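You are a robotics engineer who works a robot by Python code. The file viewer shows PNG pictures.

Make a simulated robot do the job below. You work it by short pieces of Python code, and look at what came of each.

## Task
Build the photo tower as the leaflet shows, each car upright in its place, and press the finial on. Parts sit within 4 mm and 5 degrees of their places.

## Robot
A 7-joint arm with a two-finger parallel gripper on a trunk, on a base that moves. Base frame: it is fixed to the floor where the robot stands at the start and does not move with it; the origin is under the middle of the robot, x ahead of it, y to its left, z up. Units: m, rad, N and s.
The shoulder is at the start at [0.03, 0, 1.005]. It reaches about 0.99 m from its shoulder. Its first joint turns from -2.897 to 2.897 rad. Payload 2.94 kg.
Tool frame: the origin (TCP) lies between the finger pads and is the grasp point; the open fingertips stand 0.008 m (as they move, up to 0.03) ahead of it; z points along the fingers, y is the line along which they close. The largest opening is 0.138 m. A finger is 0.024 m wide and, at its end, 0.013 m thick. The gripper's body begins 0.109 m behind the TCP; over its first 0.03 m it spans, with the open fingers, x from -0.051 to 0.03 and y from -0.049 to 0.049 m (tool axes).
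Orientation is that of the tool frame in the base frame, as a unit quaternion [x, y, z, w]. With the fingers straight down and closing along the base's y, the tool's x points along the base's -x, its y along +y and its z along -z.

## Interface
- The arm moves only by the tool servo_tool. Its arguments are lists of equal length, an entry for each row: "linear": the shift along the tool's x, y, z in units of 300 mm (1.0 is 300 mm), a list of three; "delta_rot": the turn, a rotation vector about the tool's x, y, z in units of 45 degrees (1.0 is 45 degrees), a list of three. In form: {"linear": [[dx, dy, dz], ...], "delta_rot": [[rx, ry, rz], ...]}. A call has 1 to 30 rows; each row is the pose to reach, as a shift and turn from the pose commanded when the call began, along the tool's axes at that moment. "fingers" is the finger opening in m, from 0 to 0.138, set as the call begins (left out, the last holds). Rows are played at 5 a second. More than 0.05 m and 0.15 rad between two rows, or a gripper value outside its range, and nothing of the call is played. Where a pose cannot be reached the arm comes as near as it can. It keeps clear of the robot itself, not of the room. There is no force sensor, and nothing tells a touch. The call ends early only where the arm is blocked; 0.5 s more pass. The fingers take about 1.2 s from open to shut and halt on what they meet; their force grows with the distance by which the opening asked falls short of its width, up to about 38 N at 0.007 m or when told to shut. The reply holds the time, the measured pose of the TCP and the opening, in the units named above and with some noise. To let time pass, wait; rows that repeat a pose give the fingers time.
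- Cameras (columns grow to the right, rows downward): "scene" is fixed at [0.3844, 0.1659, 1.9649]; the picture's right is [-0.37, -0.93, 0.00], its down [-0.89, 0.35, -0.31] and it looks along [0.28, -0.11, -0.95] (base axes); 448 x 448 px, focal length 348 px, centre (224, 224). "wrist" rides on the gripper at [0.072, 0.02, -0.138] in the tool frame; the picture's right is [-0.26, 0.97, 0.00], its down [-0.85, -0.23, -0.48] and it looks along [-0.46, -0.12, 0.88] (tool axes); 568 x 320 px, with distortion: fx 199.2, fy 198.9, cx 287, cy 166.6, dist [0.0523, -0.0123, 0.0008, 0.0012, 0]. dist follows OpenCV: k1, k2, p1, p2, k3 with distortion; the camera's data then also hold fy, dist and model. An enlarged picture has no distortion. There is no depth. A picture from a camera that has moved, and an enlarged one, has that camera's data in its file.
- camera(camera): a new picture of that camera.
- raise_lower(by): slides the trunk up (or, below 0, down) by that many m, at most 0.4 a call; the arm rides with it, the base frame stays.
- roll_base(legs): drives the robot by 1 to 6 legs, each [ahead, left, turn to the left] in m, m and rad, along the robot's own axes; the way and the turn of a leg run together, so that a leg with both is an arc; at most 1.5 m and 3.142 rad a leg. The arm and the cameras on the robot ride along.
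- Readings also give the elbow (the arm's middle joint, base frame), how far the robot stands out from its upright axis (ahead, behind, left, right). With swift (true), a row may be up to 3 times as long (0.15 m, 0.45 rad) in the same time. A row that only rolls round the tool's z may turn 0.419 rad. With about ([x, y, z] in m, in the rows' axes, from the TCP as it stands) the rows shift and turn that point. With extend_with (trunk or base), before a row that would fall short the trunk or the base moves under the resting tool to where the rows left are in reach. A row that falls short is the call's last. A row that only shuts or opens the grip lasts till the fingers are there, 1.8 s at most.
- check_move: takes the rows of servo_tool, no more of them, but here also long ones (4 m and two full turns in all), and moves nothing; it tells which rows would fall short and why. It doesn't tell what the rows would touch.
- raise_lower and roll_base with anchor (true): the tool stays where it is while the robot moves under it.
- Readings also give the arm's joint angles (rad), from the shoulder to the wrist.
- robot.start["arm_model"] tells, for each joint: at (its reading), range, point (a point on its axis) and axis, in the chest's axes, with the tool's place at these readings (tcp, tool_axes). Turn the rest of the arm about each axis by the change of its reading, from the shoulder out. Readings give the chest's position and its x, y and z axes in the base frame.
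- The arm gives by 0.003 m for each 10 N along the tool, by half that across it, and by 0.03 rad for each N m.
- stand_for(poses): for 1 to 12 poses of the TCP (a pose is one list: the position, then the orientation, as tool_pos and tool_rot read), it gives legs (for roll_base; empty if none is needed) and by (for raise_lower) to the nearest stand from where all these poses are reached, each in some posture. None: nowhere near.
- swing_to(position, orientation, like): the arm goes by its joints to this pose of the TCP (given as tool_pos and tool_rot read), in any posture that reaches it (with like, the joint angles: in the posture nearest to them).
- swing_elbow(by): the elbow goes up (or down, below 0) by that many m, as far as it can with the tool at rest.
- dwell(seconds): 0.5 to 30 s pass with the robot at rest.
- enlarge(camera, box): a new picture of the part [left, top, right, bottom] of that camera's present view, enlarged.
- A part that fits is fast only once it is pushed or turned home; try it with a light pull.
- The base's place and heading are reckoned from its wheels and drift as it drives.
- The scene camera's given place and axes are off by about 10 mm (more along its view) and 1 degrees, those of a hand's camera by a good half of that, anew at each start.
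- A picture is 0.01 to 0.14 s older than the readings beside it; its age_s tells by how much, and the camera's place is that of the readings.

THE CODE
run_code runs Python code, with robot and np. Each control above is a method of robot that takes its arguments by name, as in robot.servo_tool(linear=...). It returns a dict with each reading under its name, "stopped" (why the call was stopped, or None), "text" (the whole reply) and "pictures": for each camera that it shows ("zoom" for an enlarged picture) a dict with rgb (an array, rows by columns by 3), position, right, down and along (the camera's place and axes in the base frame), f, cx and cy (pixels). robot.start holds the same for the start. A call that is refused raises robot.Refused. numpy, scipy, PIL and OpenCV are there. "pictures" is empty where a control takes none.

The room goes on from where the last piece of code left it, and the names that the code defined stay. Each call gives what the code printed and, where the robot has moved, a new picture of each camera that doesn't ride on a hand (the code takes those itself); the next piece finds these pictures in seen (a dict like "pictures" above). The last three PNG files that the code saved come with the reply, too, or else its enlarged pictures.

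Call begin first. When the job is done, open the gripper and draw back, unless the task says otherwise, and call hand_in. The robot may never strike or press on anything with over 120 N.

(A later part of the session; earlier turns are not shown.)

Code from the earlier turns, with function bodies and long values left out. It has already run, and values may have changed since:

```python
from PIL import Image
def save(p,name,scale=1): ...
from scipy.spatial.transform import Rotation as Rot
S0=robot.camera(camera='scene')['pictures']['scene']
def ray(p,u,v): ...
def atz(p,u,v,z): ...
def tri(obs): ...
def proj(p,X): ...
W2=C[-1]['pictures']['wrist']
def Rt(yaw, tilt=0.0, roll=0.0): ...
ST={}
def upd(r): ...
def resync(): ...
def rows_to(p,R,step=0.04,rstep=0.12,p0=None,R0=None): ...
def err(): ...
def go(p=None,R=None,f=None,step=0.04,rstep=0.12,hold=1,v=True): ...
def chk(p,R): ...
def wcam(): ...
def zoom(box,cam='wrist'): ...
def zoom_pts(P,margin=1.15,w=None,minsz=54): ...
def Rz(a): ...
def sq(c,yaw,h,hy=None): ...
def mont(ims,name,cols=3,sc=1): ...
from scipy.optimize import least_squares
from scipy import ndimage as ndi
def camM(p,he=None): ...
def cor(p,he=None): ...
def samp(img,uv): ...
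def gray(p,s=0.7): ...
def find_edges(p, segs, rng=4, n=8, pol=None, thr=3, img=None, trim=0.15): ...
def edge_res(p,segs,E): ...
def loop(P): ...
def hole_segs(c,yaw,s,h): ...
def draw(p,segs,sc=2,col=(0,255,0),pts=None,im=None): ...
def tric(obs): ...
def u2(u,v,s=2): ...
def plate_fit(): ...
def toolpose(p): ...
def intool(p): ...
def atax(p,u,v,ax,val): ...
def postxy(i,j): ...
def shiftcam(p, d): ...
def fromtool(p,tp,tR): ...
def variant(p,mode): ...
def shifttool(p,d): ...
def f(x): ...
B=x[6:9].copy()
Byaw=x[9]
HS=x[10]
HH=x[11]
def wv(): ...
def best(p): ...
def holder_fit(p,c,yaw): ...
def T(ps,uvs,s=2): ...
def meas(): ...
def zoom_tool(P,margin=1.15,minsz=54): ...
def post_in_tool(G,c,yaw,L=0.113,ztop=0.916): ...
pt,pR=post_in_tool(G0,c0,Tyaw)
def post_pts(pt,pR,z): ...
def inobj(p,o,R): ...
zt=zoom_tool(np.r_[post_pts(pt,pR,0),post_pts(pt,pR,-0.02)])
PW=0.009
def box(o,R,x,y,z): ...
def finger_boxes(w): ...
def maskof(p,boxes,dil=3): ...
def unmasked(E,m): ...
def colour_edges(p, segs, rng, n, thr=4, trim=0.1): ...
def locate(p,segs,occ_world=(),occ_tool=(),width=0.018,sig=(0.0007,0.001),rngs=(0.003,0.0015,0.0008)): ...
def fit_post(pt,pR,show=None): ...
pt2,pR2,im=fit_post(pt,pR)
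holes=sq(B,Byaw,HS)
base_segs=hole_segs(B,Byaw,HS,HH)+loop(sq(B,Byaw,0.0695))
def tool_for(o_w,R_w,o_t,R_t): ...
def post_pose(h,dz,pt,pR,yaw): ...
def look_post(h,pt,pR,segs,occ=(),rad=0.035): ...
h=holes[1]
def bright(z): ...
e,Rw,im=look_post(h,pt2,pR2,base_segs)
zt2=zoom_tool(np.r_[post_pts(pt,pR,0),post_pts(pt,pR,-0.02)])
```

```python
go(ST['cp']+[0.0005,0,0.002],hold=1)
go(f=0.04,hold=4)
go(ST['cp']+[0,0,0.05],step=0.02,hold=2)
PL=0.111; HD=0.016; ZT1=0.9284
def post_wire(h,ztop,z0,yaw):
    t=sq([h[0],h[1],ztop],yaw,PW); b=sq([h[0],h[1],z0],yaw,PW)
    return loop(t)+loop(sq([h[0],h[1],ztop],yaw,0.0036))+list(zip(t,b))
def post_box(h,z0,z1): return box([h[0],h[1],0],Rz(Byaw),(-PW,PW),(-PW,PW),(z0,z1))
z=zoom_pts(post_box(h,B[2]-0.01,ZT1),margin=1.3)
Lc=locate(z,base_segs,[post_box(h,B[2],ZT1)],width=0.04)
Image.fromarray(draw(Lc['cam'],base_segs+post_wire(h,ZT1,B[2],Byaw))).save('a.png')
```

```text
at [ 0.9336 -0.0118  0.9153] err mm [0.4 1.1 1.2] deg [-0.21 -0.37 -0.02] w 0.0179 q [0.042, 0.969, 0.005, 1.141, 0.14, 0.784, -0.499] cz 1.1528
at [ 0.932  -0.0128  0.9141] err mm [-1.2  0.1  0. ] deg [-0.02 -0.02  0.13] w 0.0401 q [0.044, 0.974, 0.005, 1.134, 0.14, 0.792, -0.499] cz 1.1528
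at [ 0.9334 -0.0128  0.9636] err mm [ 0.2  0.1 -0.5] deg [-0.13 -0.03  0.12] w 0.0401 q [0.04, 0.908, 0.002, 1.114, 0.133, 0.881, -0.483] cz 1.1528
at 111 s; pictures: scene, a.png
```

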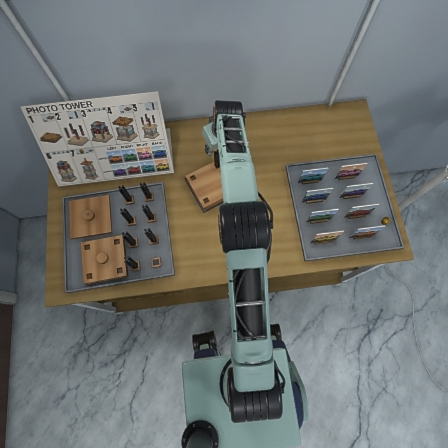

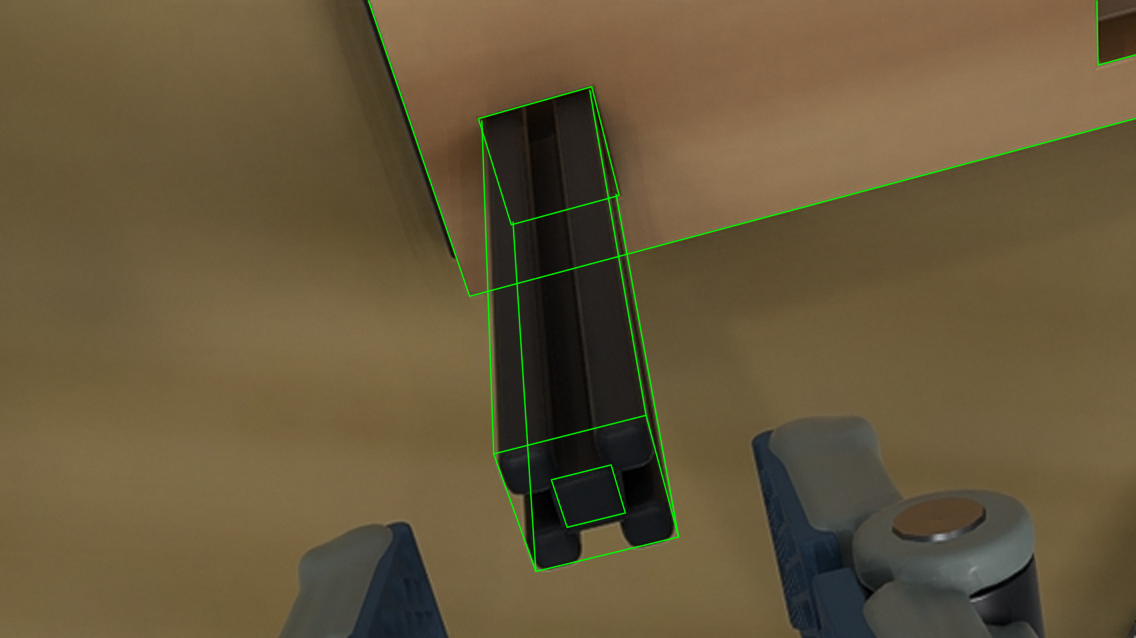

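```python
Tyaw=-12.3
def postxy(i,j): return np.array([0.6847,0.3049,0])+Rz(Tyaw)@np.array([0.0803*i,0.070*j,0])
def settle(target,tol=0.0008,n=2,gain=0.7):
    for k in range(n):
        m=meas()[0]; e=m-target
        if np.linalg.norm(e[:2])<tol and abs(e[2])<0.0015: break
        go(ST['cp']-gain*e,hold=2,v=False)
    return meas()[0]-target
def pick_post(i,j,zsafe=1.055,tilt=15):
    c=postxy(i,j); RP=Rt(Tyaw,tilt); off=-RP@np.array([0,0.0006,0])
    if not go([ST['cp'][0],ST['cp'][1],max(zsafe,ST['cp'][2])],f=0.04,v=False): return
    if not go(c+[0,0,zsafe],RP,v=False): return
    if not go(c+[0,0,0.96],RP,hold=2,v=False): return
    z=zoom_pts(np.r_[sq(c+[0,0,0.81],0,0.02),sq(c+[0,0,0.917],0,0.015)])
    hs=loop(sq(c+[0,0,0.8143],Tyaw,0.0147))[:3]+[(c+Rz(Tyaw)@[-0.0147,-0.0147,0]+[0,0,0.8045],c+Rz(Tyaw)@[-0.0147,0.0147,0]+[0,0,0.8045])][:0]
    Lc=locate(z,hs,[box(c,Rz(Tyaw),(-PW,PW),(-PW,PW),(0.8143,0.916))],width=0.04,sig=(0.002,0.001))
    dc=-Lc['d'][:3]; dc[2]=0
    im=draw(Lc['cam'],hs+loop(sq(c+[0,0,0.916],Tyaw,0.0036)),sc=1,pts=[e[1] for e in Lc['E']])
    print('holder offset',(dc*1000).round(1),len(Lc['E']),round(Lc['rms'],2))
    if np.linalg.norm(dc)>0.003: print('LARGE'); Image.fromarray(im).save('a.png'); return
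    c=c+0.7*dc
    tgt=c+off+[0,0,0.904]
    if not go(tgt,RP,step=0.02,hold=2,v=False): return
    print('settled',(settle(tgt)*1000).round(1))
    go(f=0.0,hold=5,v=False); w=ST['r']['gripper_width']; G=meas(); print('width',w)
    if not 0.015<w<0.0195: return
    go(ST['cp']+[0,0,0.02],step=0.01,v=False,hold=0)
    if not go([ST['cp'][0],ST['cp'][1],zsafe],v=False): return
    pt,pR=post_in_tool(G,c,Tyaw); pt[1]=0.0004
    # pads square the post
    pR=Rot.from_rotvec([0,Rot.from_matrix(pR@Rt(0).T).as_rotvec()[1],0]).as_matrix()@Rt(0)
    return pt,pR,im
def hover_post(h,pt,pR,segs,occ,zsafe=1.055):
    if not go([0.78,0.10,zsafe],Rt(Byaw,15),hold=2,v=False): return
    pt,pR,im0=fit_post(pt,pR)
    p,R=post_pose(h,0.012,pt,pR,Byaw)
    if not go([p[0],p[1],zsafe],R,v=False): return
    if not go(p+[0,0,0.02],R,v=False,hold=0): return
    if not go(p,R,step=0.01,hold=2): return
    e,Rw,im=look_post(h,pt,pR,segs,occ)
    return pt,pR,e,im0,im
def insert_post(h,pt,pR,e,segs,occ,depth=HD):
    go(ST['cp']-e*[0.8,0.8,1]+[0,0,0.002],step=0.005,hold=2,v=False)
    e,Rw,im1=look_post(h,pt,pR,segs,occ)
    for k in range(3):
        if np.abs(Rz(Byaw).T@e)[:2].max()<0.0007: break
        go(ST['cp']-np.r_[e[:2]*0.6,0],hold=2,v=False); e,Rw,im1=look_post(h,pt,pR,segs,occ)
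    else: return False,[im1]
    go(ST['cp']-np.r_[e[:2]*0.5,e[2]+0.005],step=0.002,hold=2,v=False); e,Rw,im2=look_post(h,pt,pR,segs,occ)
    if e[2]>-0.0032: print('NOT IN'); return False,[im1,im2]
    go(ST['cp']-np.r_[e[:2]*0.5,e[2]+depth-0.003],step=0.003,hold=2,v=False); e,Rw,im2=look_post(h,pt,pR,segs,occ)
    go(ST['cp']-np.r_[e[:2]*0.3,e[2]+depth+0.0025],step=0.002,hold=2); e,Rw,im2=look_post(h,pt,pR,segs,occ)
    if abs(e[2]+depth)>0.0018: print('DEPTH?'); return False,[im1,im2]
    go(ST['cp']+[0,0,0.002],v=False); go(f=0.04,hold=4,v=False); go(ST['cp']+[0,0,0.05],step=0.02,hold=2,v=False)
    ztop=h[2]-depth+PL+0.0005
    z=zoom_pts(post_box(h,h[2]-0.01,ztop),margin=1.3)
    Lc=locate(z,segs,list(occ)+[post_box(h,h[2],ztop)],width=0.04)
    return True,[im1,im2,draw(Lc['cam'],segs+post_wire(h,ztop,h[2],Byaw))]
placed=[post_box(holes[1],B[2],ZT1)]
res=pick_post(1,0); pt,pR,imh=res
h=holes[2]
pt,pR,e,im0,im=hover_post(h,pt,pR,base_segs,placed)
mont([imh,im0],'a.png',2); Image.fromarray(im).save('b.png')
```

```text
holder offset [-1.   1.1  0. ] 25 0.05
settled [0.7 0.4 0.1]
width 0.018
in-hand [ 0.4168  0.4763 -4.4822] rms 0.89 [12 11 12]
at [0.9243 0.0857 0.9435] err mm [ 2.2  1.3 -1. ] deg [ 0.01 -0.06 -0.17] w 0.018 q [-0.154, 0.848, -0.077, 1.293, 0.183, 0.757, -0.377] cz 1.1529
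bottom-hole mm [ 1.57 -0.83 10.29] ang [-0.12 -0.12 -0.16] n 106 rms 0.09 d [-0.  -0.2 -0.3  0.  -0.1  0. ]
at 127 s; pictures: scene, a.png, b.png
```

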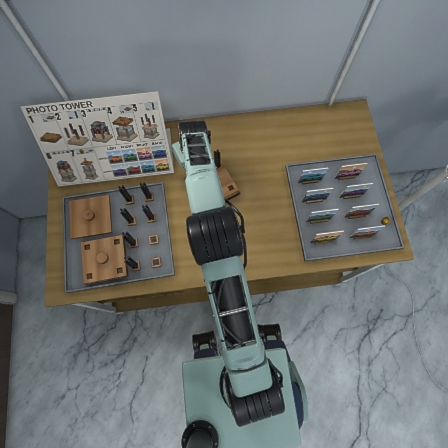

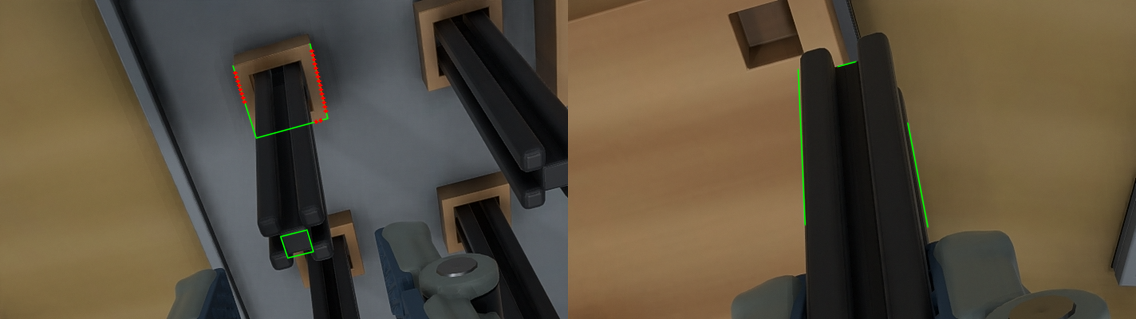

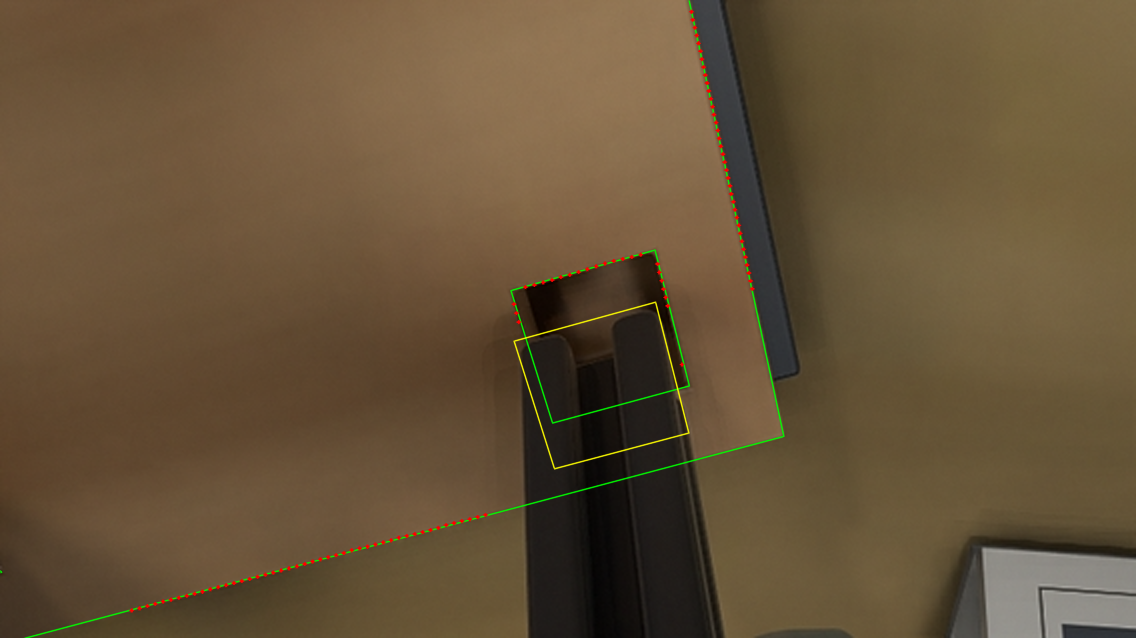

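```python
ok,ims=insert_post(h,pt,pR,e,base_segs,placed); print(ok)
mont(ims,'a.png',2,0.6)
if ok: placed.append(post_box(h,B[2],ZT1))
```

```text
bottom-hole mm [-1.12 -0.73  2.2 ] ang [-0.01 -0.13 -0.14] n 94 rms 0.06 d [ 0.8 -0.7  0.5  0.1 -0.1 -0.7]
bottom-hole mm [-0.28  0.06  3.57] ang [-0.16 -0.14 -0.28] n 97 rms 0.05 d [ 0.7 -0.1  0.2  0.2 -0.1 -0.4]
bottom-hole mm [-0.28 -0.69 -5.01] ang [-0.1  -0.29 -0.18] n 85 rms 0.06 d [-0.2 -0.2 -0.1  0.2  0.1 -0.6]
bottom-hole mm [  0.29  -0.11 -14.34] ang [-0.25 -0.2  -0.19] n 86 rms 0.06 d [-0.1 -0.8 -0.1  0.3  0.1 -0.7]
at [0.923  0.0849 0.9165] err mm [ 1.5 -0.8  1. ] deg [-0.21 -0.19 -0.2 ] w 0.018 q [-0.152, 0.885, -0.068, 1.309, 0.185, 0.705, -0.382] cz 1.1529
bottom-hole mm [  0.18  -0.12 -15.92] ang [-0.14 -0.12 -0.23] n 83 rms 0.03 d [ 0.1 -0.4  0.   0.  -0.  -0.1]
True
at 136 s; pictures: scene, a.png
```

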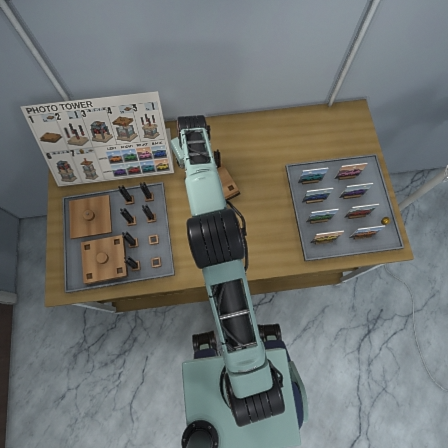

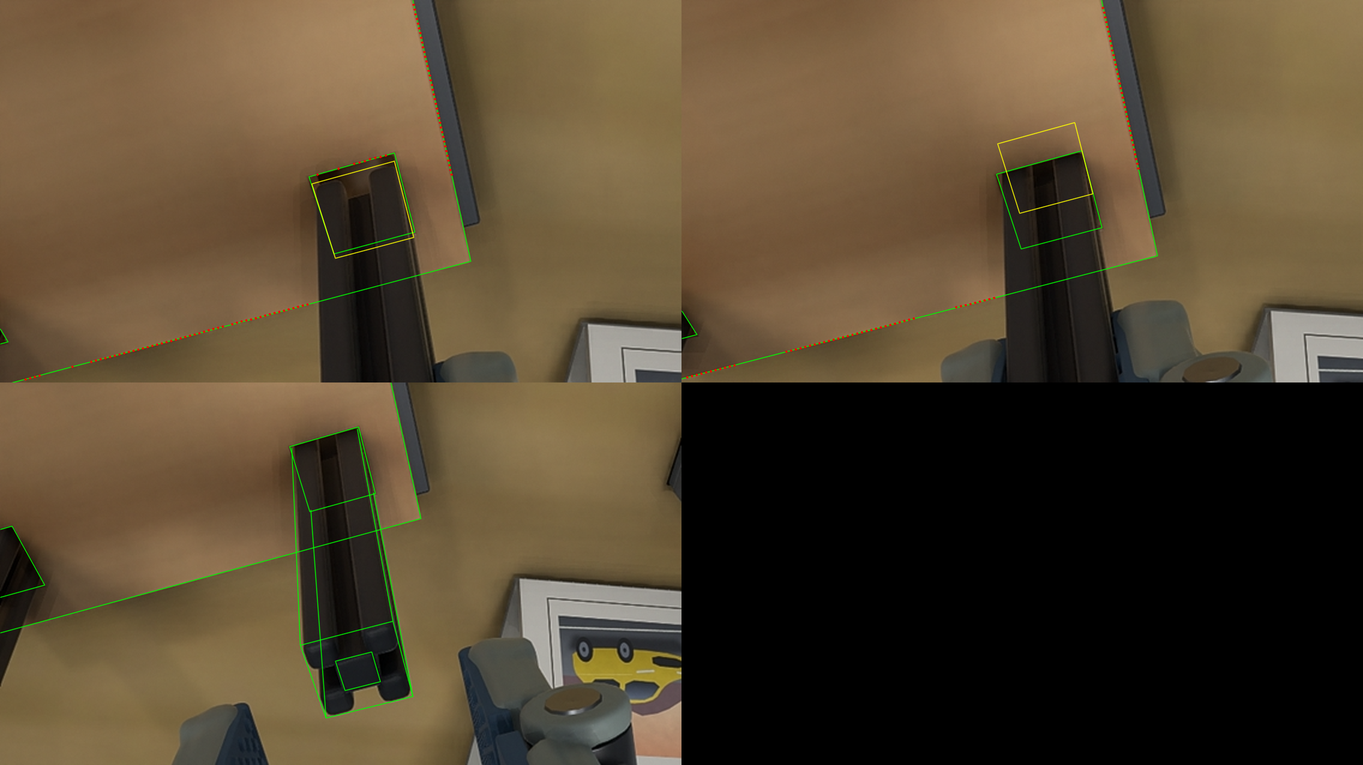

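```python
pt,pR,imh=pick_post(2,0)
h=holes[0]
pt,pR,e,im0,im=hover_post(h,pt,pR,base_segs,placed)
mont([imh,im0],'a.png',2); Image.fromarray(im).save('b.png')
```

```text
holder offset [-2.9  1.5  0. ] 26 0.06
LARGE
Traceback (most recent call last):
  File "code33", line 1, in <module>
    pt,pR,imh=pick_post(2,0)
    ^^^^^^^^^
TypeError: cannot unpack non-iterable NoneType object
at 140 s; pictures: scene, a.png
```

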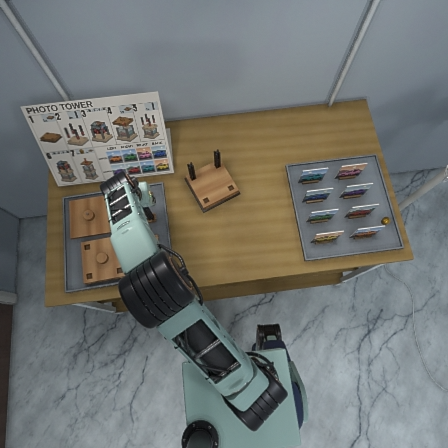

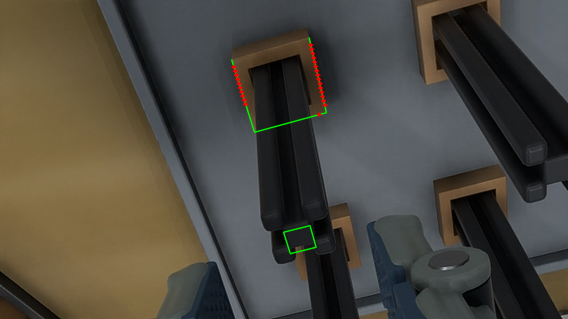

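```python
Tyaw=-12.1
def postxy(i,j): return np.array([0.6847,0.3049,0])+Rz(Tyaw)@np.array([0.079*i,0.070*j,0])
pt,pR,imh=pick_post(2,0)
h=holes[0]
pt,pR,e,im0,im=hover_post(h,pt,pR,base_segs,placed)
mont([imh,im0],'a.png',2); Image.fromarray(im).save('b.png')
```

```text
holder offset [ 0.3 -0.2  0. ] 25 0.07
settled [ 0.1 -0.   0.2]
width 0.018
in-hand [ 1.9553  0.1689 -1.7981] rms 0.63 [12 12 12]
at [ 0.8327 -0.0264  0.9443] err mm [-1.4 -0.8 -0.2] deg [-0.35  0.02  0.11] w 0.018 q [0.047, 0.698, -0.096, 1.581, 0.3, 0.651, -0.709] cz 1.1523
bottom-hole mm [-0.42 -1.08 11.4 ] ang [-0.31 -0.18 -0.02] n 137 rms 0.05 d [ 0.6  0.3 -0.5  0.2 -0.1 -0.2]
at 154 s; pictures: scene, a.png, b.png
```

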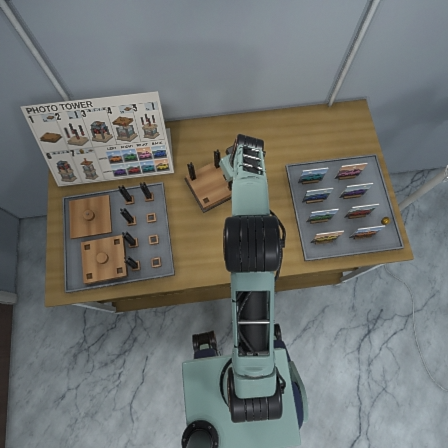

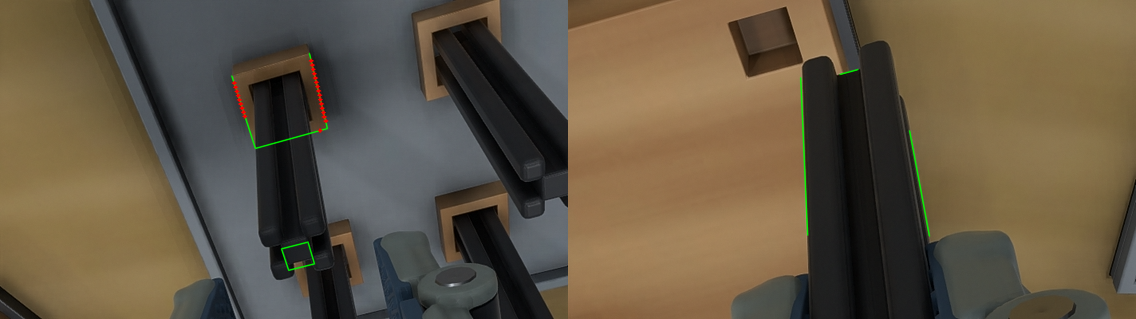

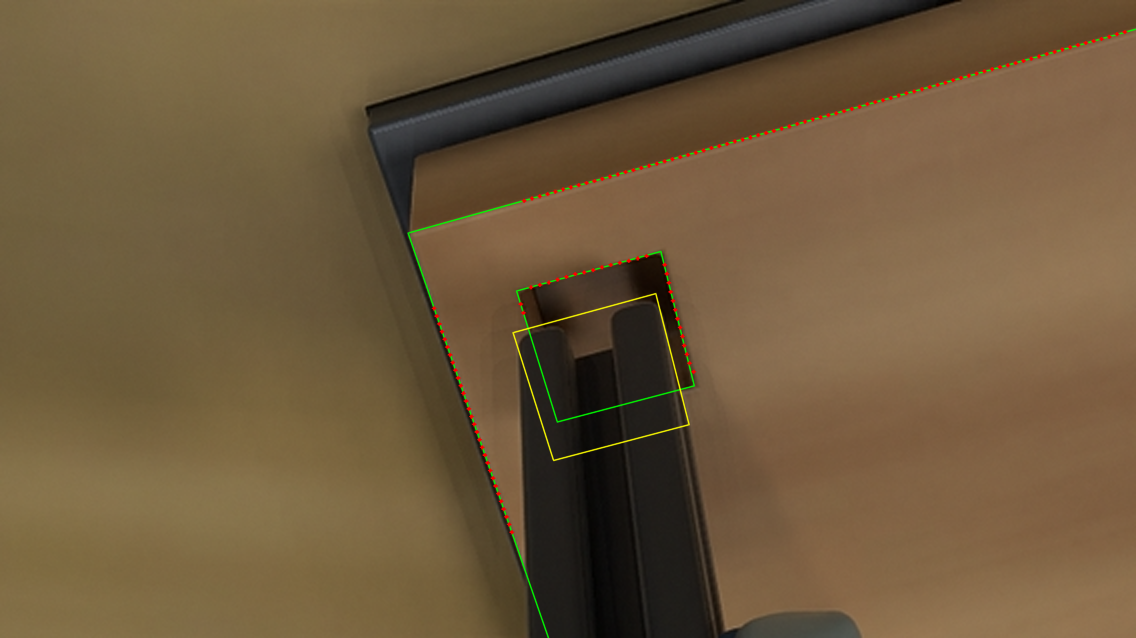

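```python
ok,ims=insert_post(h,pt,pR,e,base_segs,placed); print(ok)
mont(ims,'a.png',2,0.5)
if ok:
    placed.append(post_box(h,B[2],ZT1))
    pt,pR,imh=pick_post(0,1)
    h=holes[3]
    pt,pR,e,im0,im=hover_post(h,pt,pR,base_segs,placed)
    mont([imh,im0],'b.png',2); Image.fromarray(im).save('c.png')
```

```text
bottom-hole mm [0.02 0.1  2.29] ang [-0.34 -0.12  0.02] n 116 rms 0.06 d [-0.8  0.1  0.1  0.1  0.1 -0.3]
bottom-hole mm [ 0.98 -0.36 -4.77] ang [-0.41  0.02 -0.08] n 110 rms 0.03 d [-0.1  0.6 -0.1  0.1  0.  -0.1]
bottom-hole mm [  0.67   0.18 -13.17] ang [-0.39 -0.09 -0.07] n 110 rms 0.03 d [-0.2  0.9 -0.2  0.   0.   0.1]
at [ 0.8338 -0.0239  0.9149] err mm [0.2 0.9 0.6] deg [-0.34 -0.11  0.11] w 0.018 q [0.056, 0.745, -0.079, 1.59, 0.309, 0.592, -0.723] cz 1.1524
bottom-hole mm [  0.77   0.14 -17.2 ] ang [-0.42 -0.17 -0.07] n 109 rms 0.03 d [ 0.3  0.4  0.1  0.1 -0.1 -0.1]
True
holder offset [-0.6  0.4  0. ] 24 0.04
settled [-0.5 -0.1 -0. ]
width 0.0181
in-hand [0.0855 0.2641 1.492 ] rms 0.83 [12  9 12]
at [0.8234 0.0729 0.9449] err mm [0.1 0.6 0.6] deg [-0.25  0.26 -0.13] w 0.0181 q [-0.147, 0.62, -0.112, 1.73, 0.258, 0.564, -0.515] cz 1.1527
bottom-hole mm [ 1.98 -1.3   8.39] ang [-0.3   0.18 -0.01] n 157 rms 0.11 d [ 1.9  0.  -4.  -0.5 -0.   0.5]
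at 179 s; pictures: scene, a.png, b.png, c.png
```

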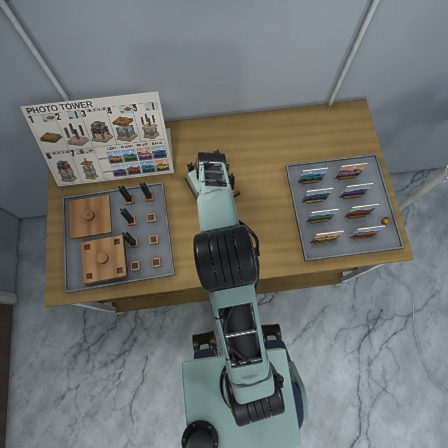

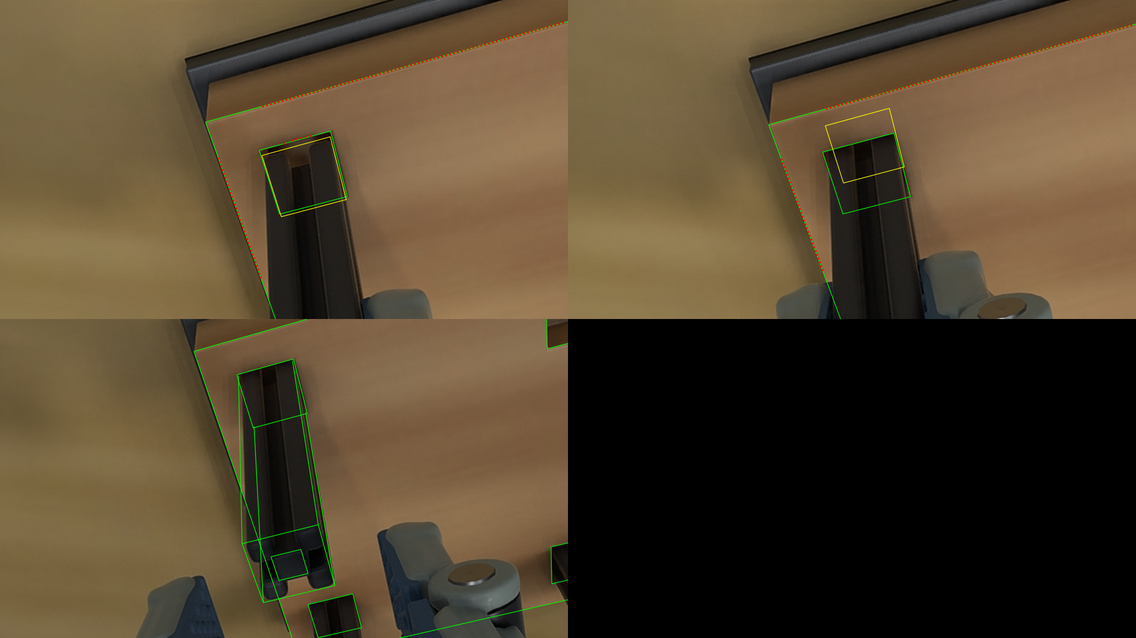

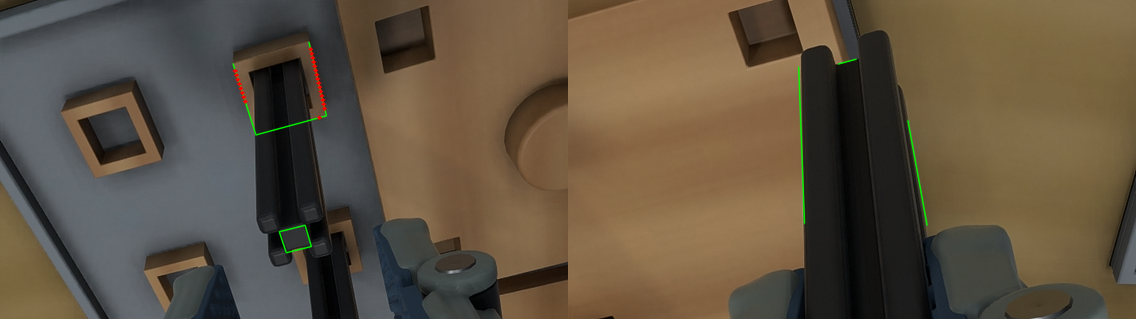

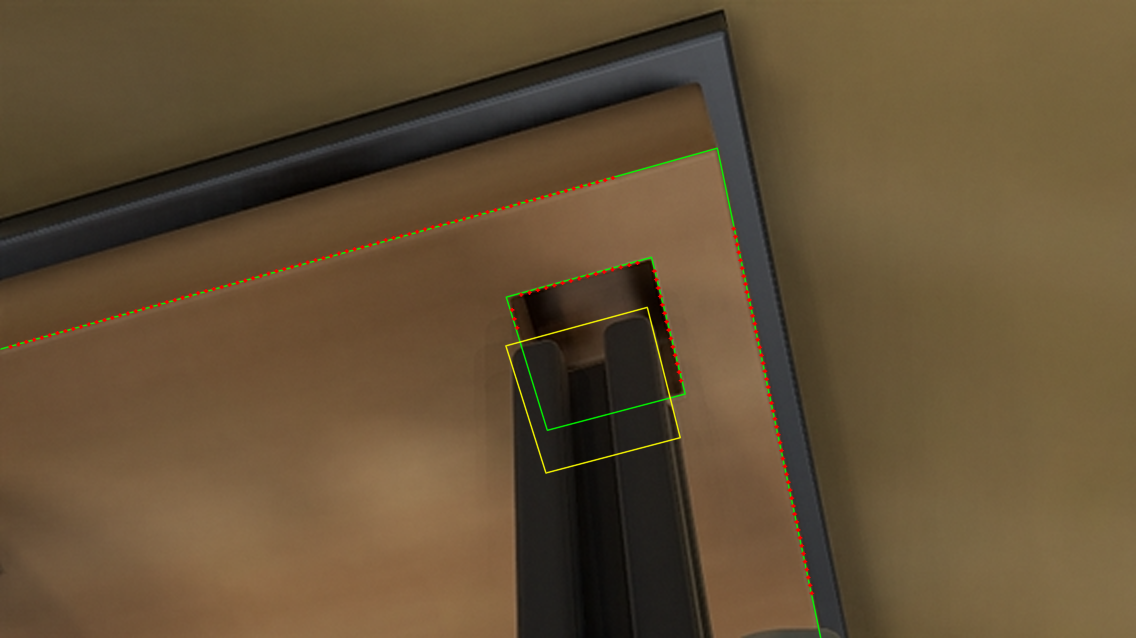

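```python
def rob(r): return np.sign(r)*np.sqrt(2*(np.sqrt(1+r*r)-1))
def locate(p,segs,occ_world=(),occ_tool=(),width=0.018,sig=(0.0006,0.001),rngs=(0.003,0.0015,0.0008)):
    a,Ra=toolpose(p); a=(a+p['tp'])/2; d=np.zeros(6)
    mk=lambda d:cor(fromtool(p,a+d[:3],Rot.from_rotvec(d[3:]).as_matrix()@Ra))
    m=maskof(mk(d),occ_world,5)|maskof(intool(p),list(occ_tool)+finger_boxes(width),4)
    ppm=p['f']/np.linalg.norm(np.mean(np.array(segs).reshape(-1,3),0)-p['position'])
    for rg in rngs:
        E=unmasked(colour_edges(mk(d),segs,max(1.5,rg*ppm),-5),m)
        if not E: break
        cnt=np.bincount([e[0] for e in E]); wt=np.sqrt(np.minimum(1,4/cnt[[e[0] for e in E]]))
        s=least_squares(lambda d:np.r_[wt*rob(edge_res(mk(d),segs,E)/(0.0003*ppm)),d[:3]/sig[0],d[3:]/sig[1]],d,x_scale=1e-3); d=s.x
    rs=edge_res(mk(d),segs,E)
    return dict(p=a+d[:3],R=Rot.from_rotvec(d[3:]).as_matrix()@Ra,cam=mk(d),E=E,rms=np.std(rs)/ppm*1000 if len(rs) else -1,d=d)
base_segs=hole_segs(B,Byaw,HS,HH)+loop(sq(B,Byaw,0.0697))
e,Rw,im=look_post(h,pt,pR,base_segs,placed)
ok,ims=insert_post(h,pt,pR,e,base_segs,placed); print(ok)
mont([im]+ims,'a.png',2,0.5)
if ok: placed.append(post_box(h,B[2],ZT1))
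```

```text
bottom-hole mm [ 0.33 -1.12 12.2 ] ang [-0.27  0.18 -0.03] n 155 rms 0.1 d [ 0.2 -0.  -0.2 -0.1 -0.1  0.1]
bottom-hole mm [0.32 0.41 1.57] ang [-0.24  0.13  0.02] n 120 rms 0.06 d [-0.1  0.2 -0.   0.1  0.  -0.1]
bottom-hole mm [-0.07 -0.2  -4.08] ang [-0.23  0.13 -0.02] n 118 rms 0.06 d [ 0.7 -0.5  0.2 -0.2 -0.2  0. ]
bottom-hole mm [  0.27  -0.35 -14.73] ang [-0.03 -0.01 -0.01] n 111 rms 0.05 d [-0.4  0.2 -0.2  0.1  0.1 -0.1]
at [0.8241 0.0736 0.9149] err mm [1.4 0.4 0. ] deg [-0.26  0.15 -0.02] w 0.0181 q [-0.133, 0.668, -0.093, 1.74, 0.271, 0.504, -0.531] cz 1.1527
bottom-hole mm [  0.33  -0.37 -16.54] ang [-0.22  0.1  -0.02] n 111 rms 0.05 d [ 0.3 -0.6  0.1 -0.1 -0.1 -0. ]
True
at 186 s; pictures: scene, a.png
```

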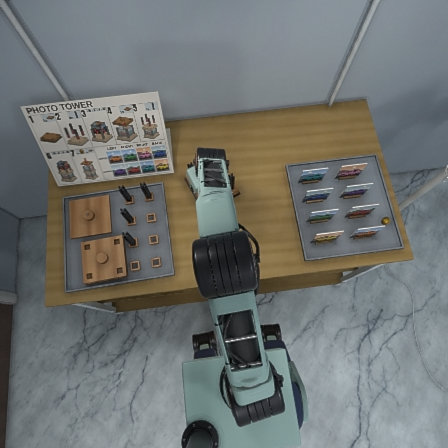

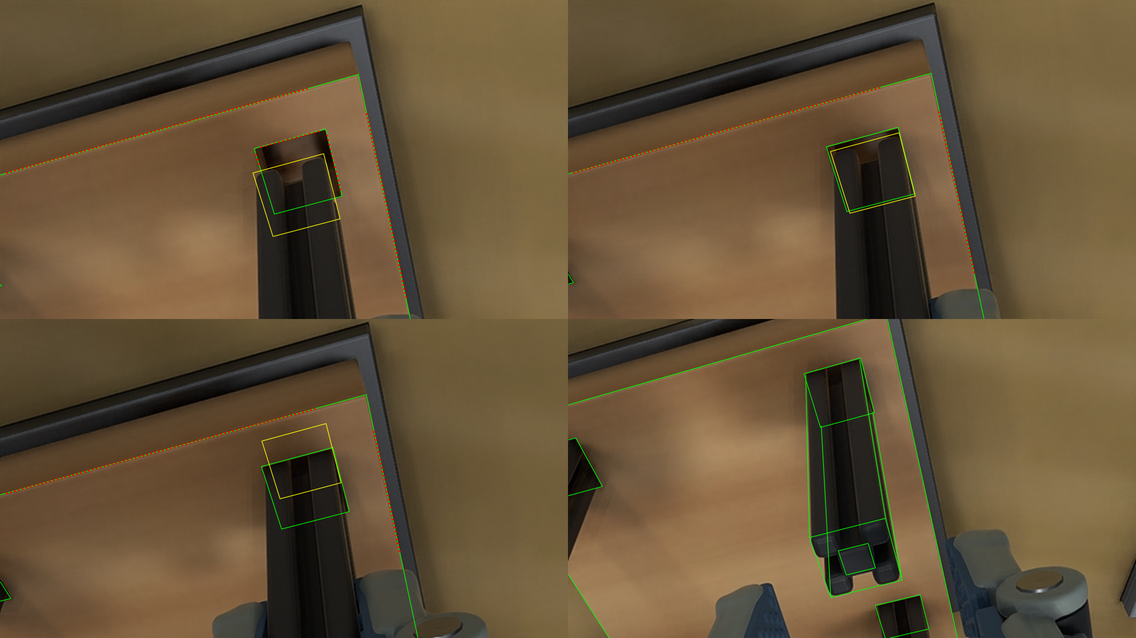

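```python
tops_sc={'teal':[(178,231),(342,212)],'pink':[(428,202),(591,182)],'blue':[(206,360),(374,341)],'purple':[(462,330),(627,310)],'green':[(236,496),(406,476)],'red':[(496,465),(666,443)],'yellow':[(267,637),(441,616)],'orange':[(533,604),(706,582)]}
PH0={}
for k,v in tops_sc.items():
    P=np.array([atz(S0,275+u/6.4,135+w_/6.4,0.885) for u,w_ in v]); PH0[k]=P; print(k,P.mean(0),np.linalg.norm(P[0]-P[1]).round(4),np.degrees(np.arctan2(*(P[0]-P[1])[[1,0]]))-90)
go([0.82,0.07,1.04],f=0.138,v=False)
go([0.62,-0.25,1.02],Rt(-14,10),hold=3)
w=wv(); save(w,'a.png',2); FV=[w]
```

```text
teal [ 0.7739 -0.3257  0.885 ] 0.0894 -14.334645254394303
pink [ 0.7404 -0.4583  0.885 ] 0.0898 -13.918320665428695
blue [ 0.7007 -0.3073  0.885 ] 0.0898 -14.63956260664709
purple [ 0.667  -0.4399  0.885 ] 0.0892 -14.153857616385707
green [ 0.6268 -0.2883  0.885 ] 0.0892 -14.509730430413
red [ 0.5932 -0.4213  0.885 ] 0.0903 -13.82290865837193
yellow [ 0.553  -0.2699  0.885 ] 0.0895 -14.477368786653201
orange [ 0.5194 -0.4031  0.885 ] 0.09 -14.106145722080512
at [ 0.6204 -0.2512  1.018 ] err mm [ 0.4 -1.2 -2. ] deg [-0.16 -0.04 -0.08] w 0.1379 q [0.401, 0.522, -0.326, 1.656, 0.354, 0.878, -0.895] cz 1.152
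at 190 s; pictures: scene, a.png
```

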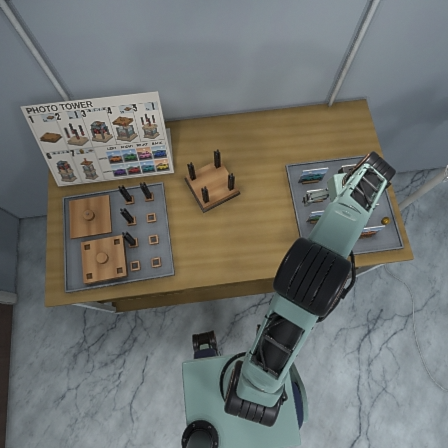

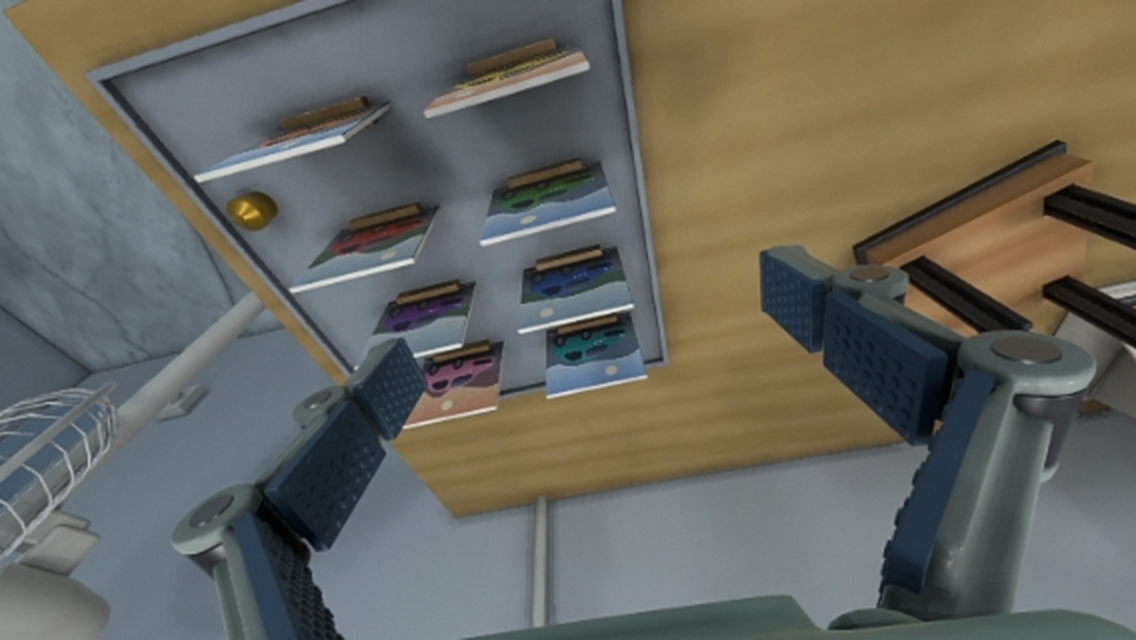

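```python
def phbox(k):
    P=PH0[k]; return np.r_[P+[0,0,0.01],P-[0,0,0.085]]
FZ_=[zoom_pts(np.r_[phbox('green'),phbox('blue')],margin=1.1)]
print(chk([0.62,-0.24,0.97],Rt(-104,10)))
go([0.62,-0.24,0.97],Rt(-104,10),hold=3)
FZ_.append(zoom_pts(np.r_[phbox('green'),phbox('yellow')],margin=1.1)); FV.append(FZ_[-1]['w'])
save(FZ_[0],'a.png',2); save(FZ_[1],'b.png',2); save(FV[-1],'c.png',2)
```

```text
every row is in reach
at [ 0.62   -0.2411  0.9706] err mm [ 0.  -1.1  0.6] deg [-0.14 -0.06  0.07] w 0.1379 q [-0.063, 0.733, -0.805, 1.679, 0.476, 0.855, 0.686] cz 1.1526
at 194 s; pictures: scene, a.png, b.png, c.png
```

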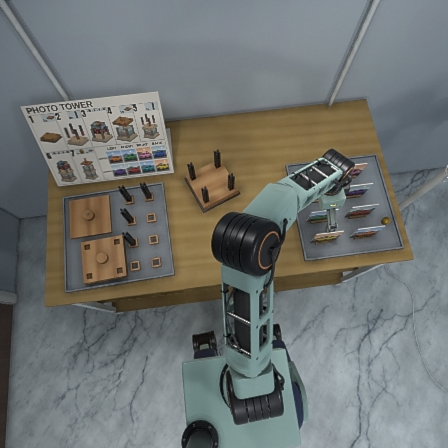

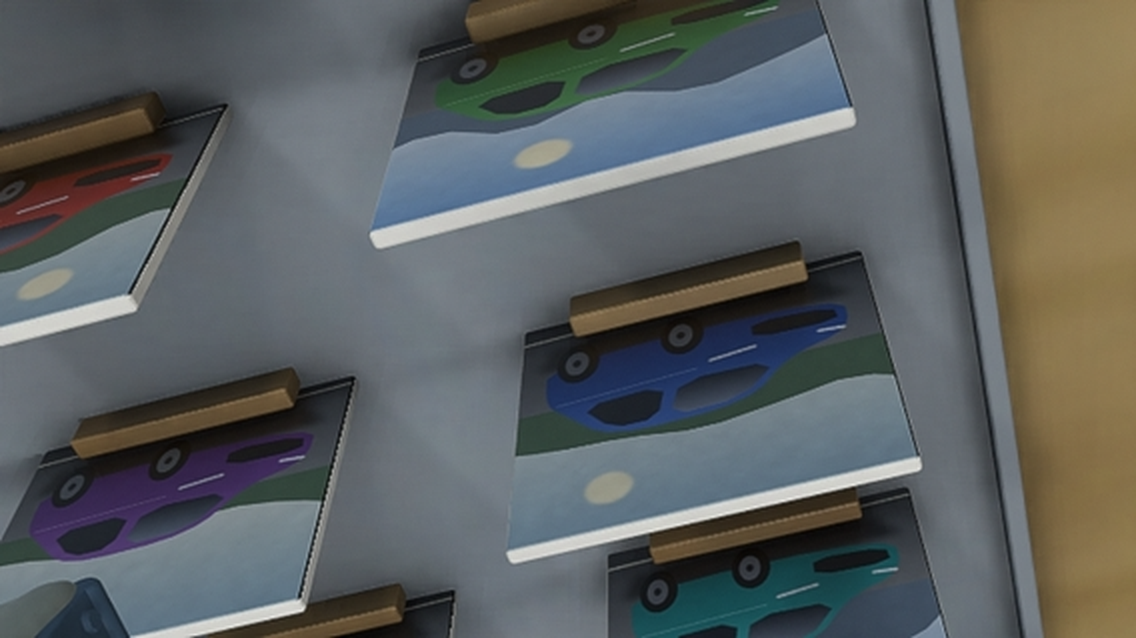

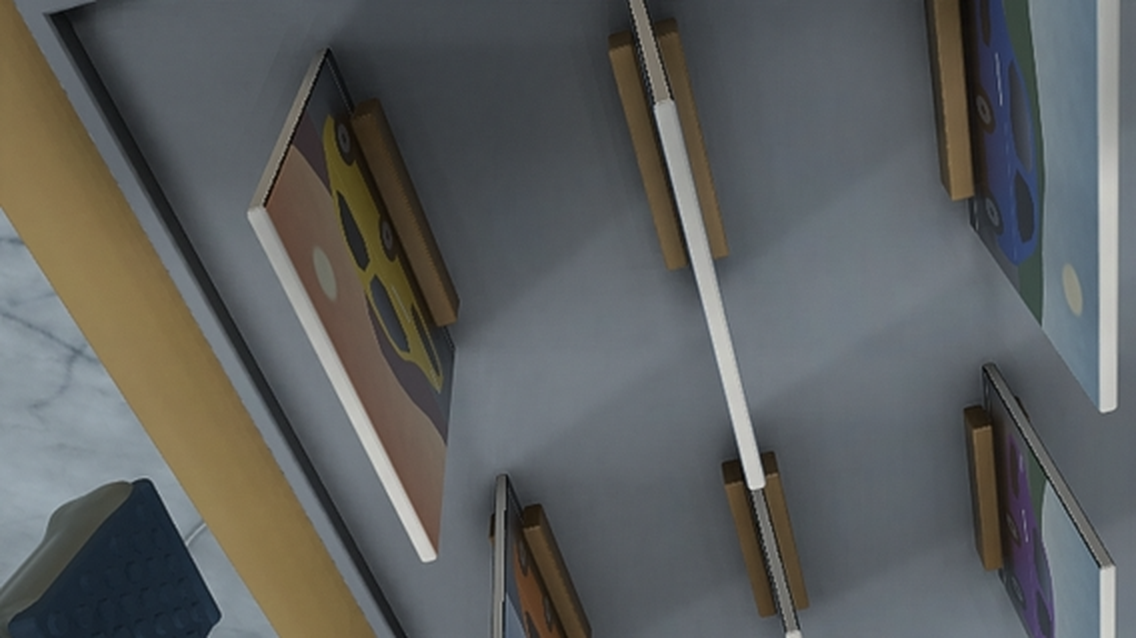

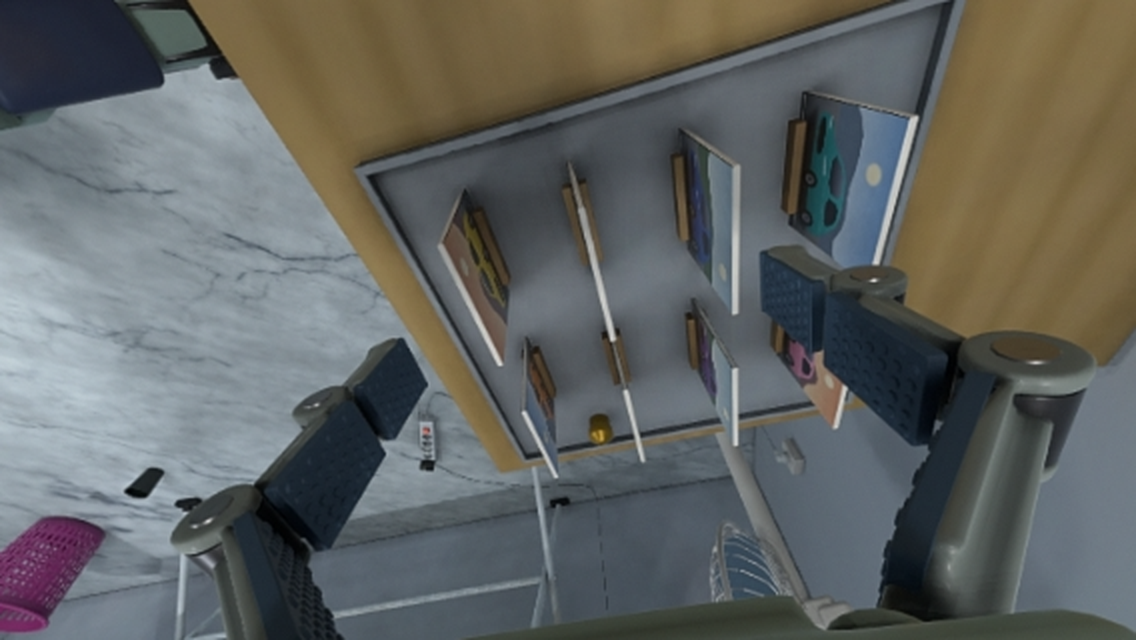

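```python
gl=T(FZ_,[(854,117),(664,101)]); gr=T(FZ_,[(373,241),(757,488)]); print(np.linalg.norm(gl-gr))
br=T(FZ_,[(509,558),(1108,411)])
pl=T(FZ_,[(305,603),(1107,566)])
rl=T(FZ_,[(135,302),(793,632)])
# bottom corners
print(T(FZ_,[(526,333),(972,228)])); T(FZ_,[(353,378),(988,366)])
print([atz(best(FZ_[1]),*u2(*uv),gl[2]) for uv in [(655,105),(673,101),(748,485),(765,482),(255,210),(430,560)]])
print(atz(best(FZ_[1]),*u2(329,49),0.805))
w=FV[1]; 
for k,uv in {'yellow':[(441,247),(499,363)],'green':[(583,209),(614,341)],'blue':[(736,165),(735,313)],'teal':[(914,116)],'orange':[(524,413),(555,477)],'red':[(627,390),(642,461)],'purple':[(735,366),(736,445)],'pink':[(836,428)]}.items():
    print(k,[atz(best(w),*u2(*q),gl[2]) for q in uv],PH0[k])
```

```text
[ 0.6337 -0.2256  0.8945] [0.23 0.23]
[ 0.6116 -0.3108  0.895 ] [0.15 0.15]
0.08801380814630173
[ 0.6839 -0.3292  0.8953] [0.13 0.13]
[ 0.6723 -0.3735  0.8951] [0.2 0.2]
[ 0.6001 -0.3557  0.8949] [0.29 0.29]
[ 0.6787 -0.3273  0.8089] [0.56 0.56]
[ 0.6787 -0.3273  0.8089]
[ 0.6688 -0.3748  0.8056] [0.48 0.48]
[array([ 0.6322, -0.2257,  0.8945]), array([ 0.6352, -0.2266,  0.8945]), array([ 0.6102, -0.3096,  0.8945]), array([ 0.6138, -0.3107,  0.8945]), array([ 0.561 , -0.2075,  0.8945]), array([ 0.5392, -0.2927,  0.8945])]
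[ 0.5588 -0.2075  0.805 ]
Traceback (most recent call last):
  File "code39", line 11, in <module>
    print(k,[atz(best(w),*u2(*q),gl[2]) for q in uv],PH0[k])
                 ~~~~^^^
  File "code20", line 6, in best
    return cor(fromtool(p,(a+p['tp'])/2,Ra))
                             ~^^^^^^
KeyError: 'tp'
at 194 s; pictures: none, as the robot has not moved
```

```python
print('leaflet top right',tri([(S0,158,92),(cor(W2),836/2,546/2)]),'bottom right',tri([(S0,174,174),(cor(W2),746/2,338/2)]))
Pyaw=-14.4; ZP=0.895; PHW=0.044; PHT=0.0016; PHH=0.090
names={'yellow':(0,0),'green':(1,0),'blue':(2,0),'teal':(3,0),'orange':(0,1),'red':(1,1),'purple':(2,1),'pink':(3,1)}
def phxy(k):
    i,j=names[k]; return np.array([0.6227,-0.2682,ZP])+Rz(Pyaw)@np.array([0.0748*(i-1),-0.1344*j,0])
def approach_photo(k,gyaw,tilt,zsafe=1.03):
    c=phxy(k); RP=Rt(gyaw,tilt); Rp=Rz(gyaw)
    if not go([ST['cp'][0],ST['cp'][1],max(zsafe,ST['cp'][2])],f=0.032,v=False): return
    t=chk([c[0],c[1],0.99],RP)
    if t!='every row is in reach': print(t); return
    if not go([c[0],c[1],0.99],RP,v=False): return
    if not go(c+[0,0,0.045],RP,hold=2,v=False): return
    z=zoom_pts(np.r_[sq(c,gyaw,0.05,0.01),sq(c-[0,0,0.09],gyaw,0.05,0.01)],margin=1.05)
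    # white top strip
    pc=best(z); g=ndi.gaussian_filter(z['rgb'].min(2).astype(float),0.7); m=maskof(intool(z),finger_boxes(0.032),3)
    sg=lambda x:loop(sq(c+Rp@[x[0],x[1],0],gyaw+x[2]*1000,PHW,PHT))
    # coarse: brightest strip
    sc=[]
    for dy in np.arange(-0.005,0.0051,0.0005):
        uv=proj(pc,c+np.array([[a,dy+b,0] for a in np.linspace(-0.038,0.02,20) for b in(-0.0008,0,0.0008)])@Rp.T); sc.append((samp(g,uv).mean(),dy))
    x=np.array([0,max(sc)[1],0])
    for rg in (0.0012,0.0008):
        ppm=z['f']/0.19; S=sg(x)
        E=find_edges(pc,[S[0],S[2]],rng=rg*ppm,n=25,img=g,pol=[-1,-1],trim=0.05); E=[((0,2)[i],q) for i,q in E]
        E2=find_edges(pc,[S[1],S[3]],rng=0.004*ppm,n=3,img=g,pol=[-1,-1],trim=0.35); E+=[((1,3)[i],q) for i,q in E2]
        E=unmasked(E,m)
        x=least_squares(lambda x:np.r_[rob(edge_res(pc,sg(x),E)/0.7),x/[0.003,0.003,0.001]],x,x_scale=1e-3).x
    print('photo offset mm,deg',(x*1000).round(2),np.bincount([e[0] for e in E]),np.std(edge_res(pc,sg(x),E)).round(2))
    im=draw(pc,sg(x),pts=None)
    return c+Rp@[x[0],x[1],0],gyaw+x[2]*1000,im
c,gy,im=approach_photo('red',Pyaw-90,10); Image.fromarray(im).save('a.png')
```

```text
leaflet top right (array([1.1197, 0.0988, 1.0693]), [0.007070463512104528, 0.007070463512104554]) bottom right (array([0.9455, 0.1334, 0.8608]), [0.0044055386473195795, 0.0044055386473196385])
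photo offset mm,deg [ 0. -0.  0.] [25  3 14  3] 1.23
at 197 s; pictures: scene, a.png
```

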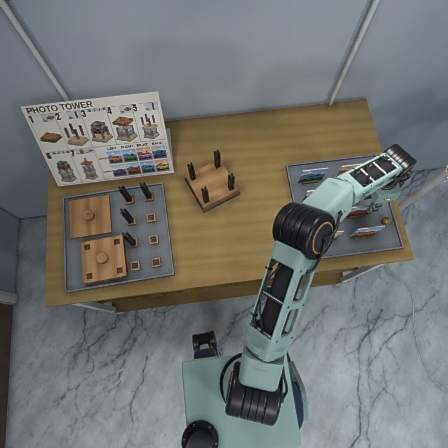

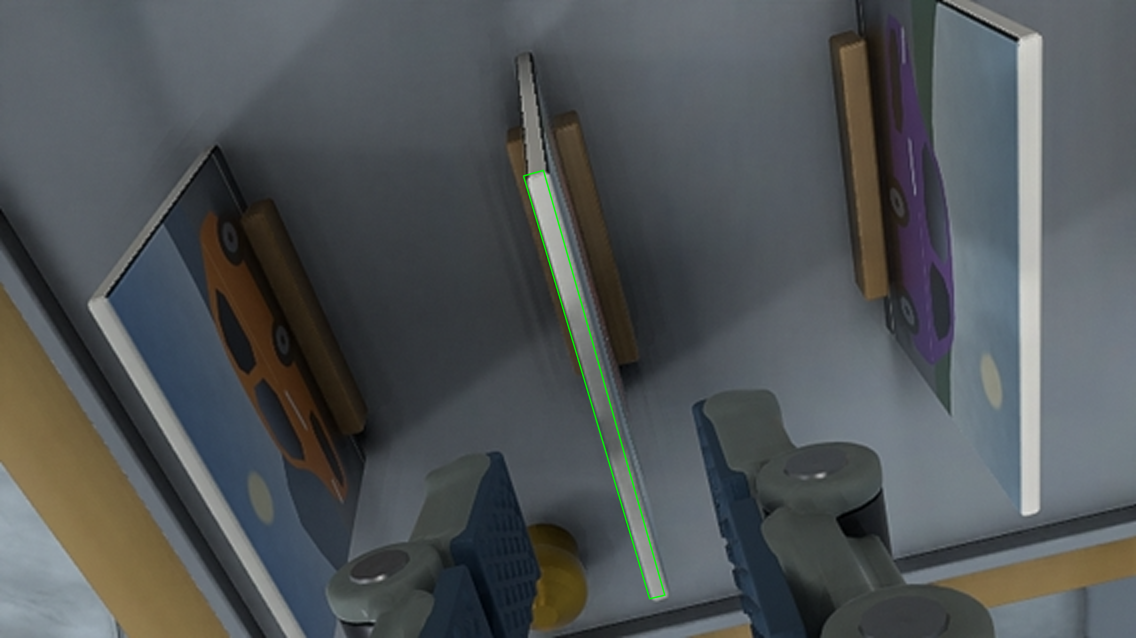

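```python
import scipy.optimize as so
def least_squares(f,x0,**kw):
    x0=np.array(x0,float); s=so.least_squares(lambda d:f(x0+d),np.zeros_like(x0),**kw); s.x=x0+s.x; return s
c,gy,im=approach_photo('red',Pyaw-90,10,zsafe=0.94)
def grab_photo(c,gy,tilt,zsafe=1.03,deep=0.005):
    RP=Rt(gy,tilt); tgt=c-[0,0,deep]-RP@np.array([0,0.0006,0])
    if not go(tgt,RP,step=0.02,hold=2,v=False): return
    print('settled',(settle(tgt,tol=0.0006,n=3)*1000).round(1))
    go(f=0.0,hold=5,v=False); w=ST['r']['gripper_width']; G=meas(); print('width',w)
    go(ST['cp']+[0,0,0.02],step=0.01,v=False,hold=0)
    if not go([ST['cp'][0],ST['cp'][1],zsafe],v=False,hold=2): return
    pt=G[1].T@(c-G[0]); pR=G[1].T@Rz(gy); pt[1]=0.0005
    pR=Rot.from_rotvec([0,Rot.from_matrix(pR@Rt(0).T).as_rotvec()[1],0]).as_matrix()@Rt(0)
    return pt,pR
pt,pR=grab_photo(c,gy,10)
def ph_wire(o,R):
    t=o+sq([0,0,0],0,PHW,PHT)@R.T; b=o+sq([0,0,-PHH],0,PHW,PHT)@R.T
    return loop(t)+loop(b)+list(zip(t,b))
go([0.70,-0.10,1.03],Rt(Byaw-90,10),hold=2)
z=zoom_tool(np.array(ph_wire(pt,pR)).reshape(-1,3),margin=1.1)
Image.fromarray(draw(intool(z),ph_wire(pt,pR))).save('a.png'); save(z,'b.png',2)
```

```text
photo offset mm,deg [-0.49  1.13 -0.1 ] [25  3 25  3] 0.26
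settled [ 0.3 -0.1 -0.2]
width 0.004
at [ 0.7001 -0.0987  1.0289] err mm [ 0.1  1.3 -1.1] deg [-0.16  0.02 -0.19] w 0.004 q [-0.407, 0.555, -0.81, 1.744, 0.323, 0.904, 0.712] cz 1.1525
at 208 s; pictures: scene, a.png, b.png
```

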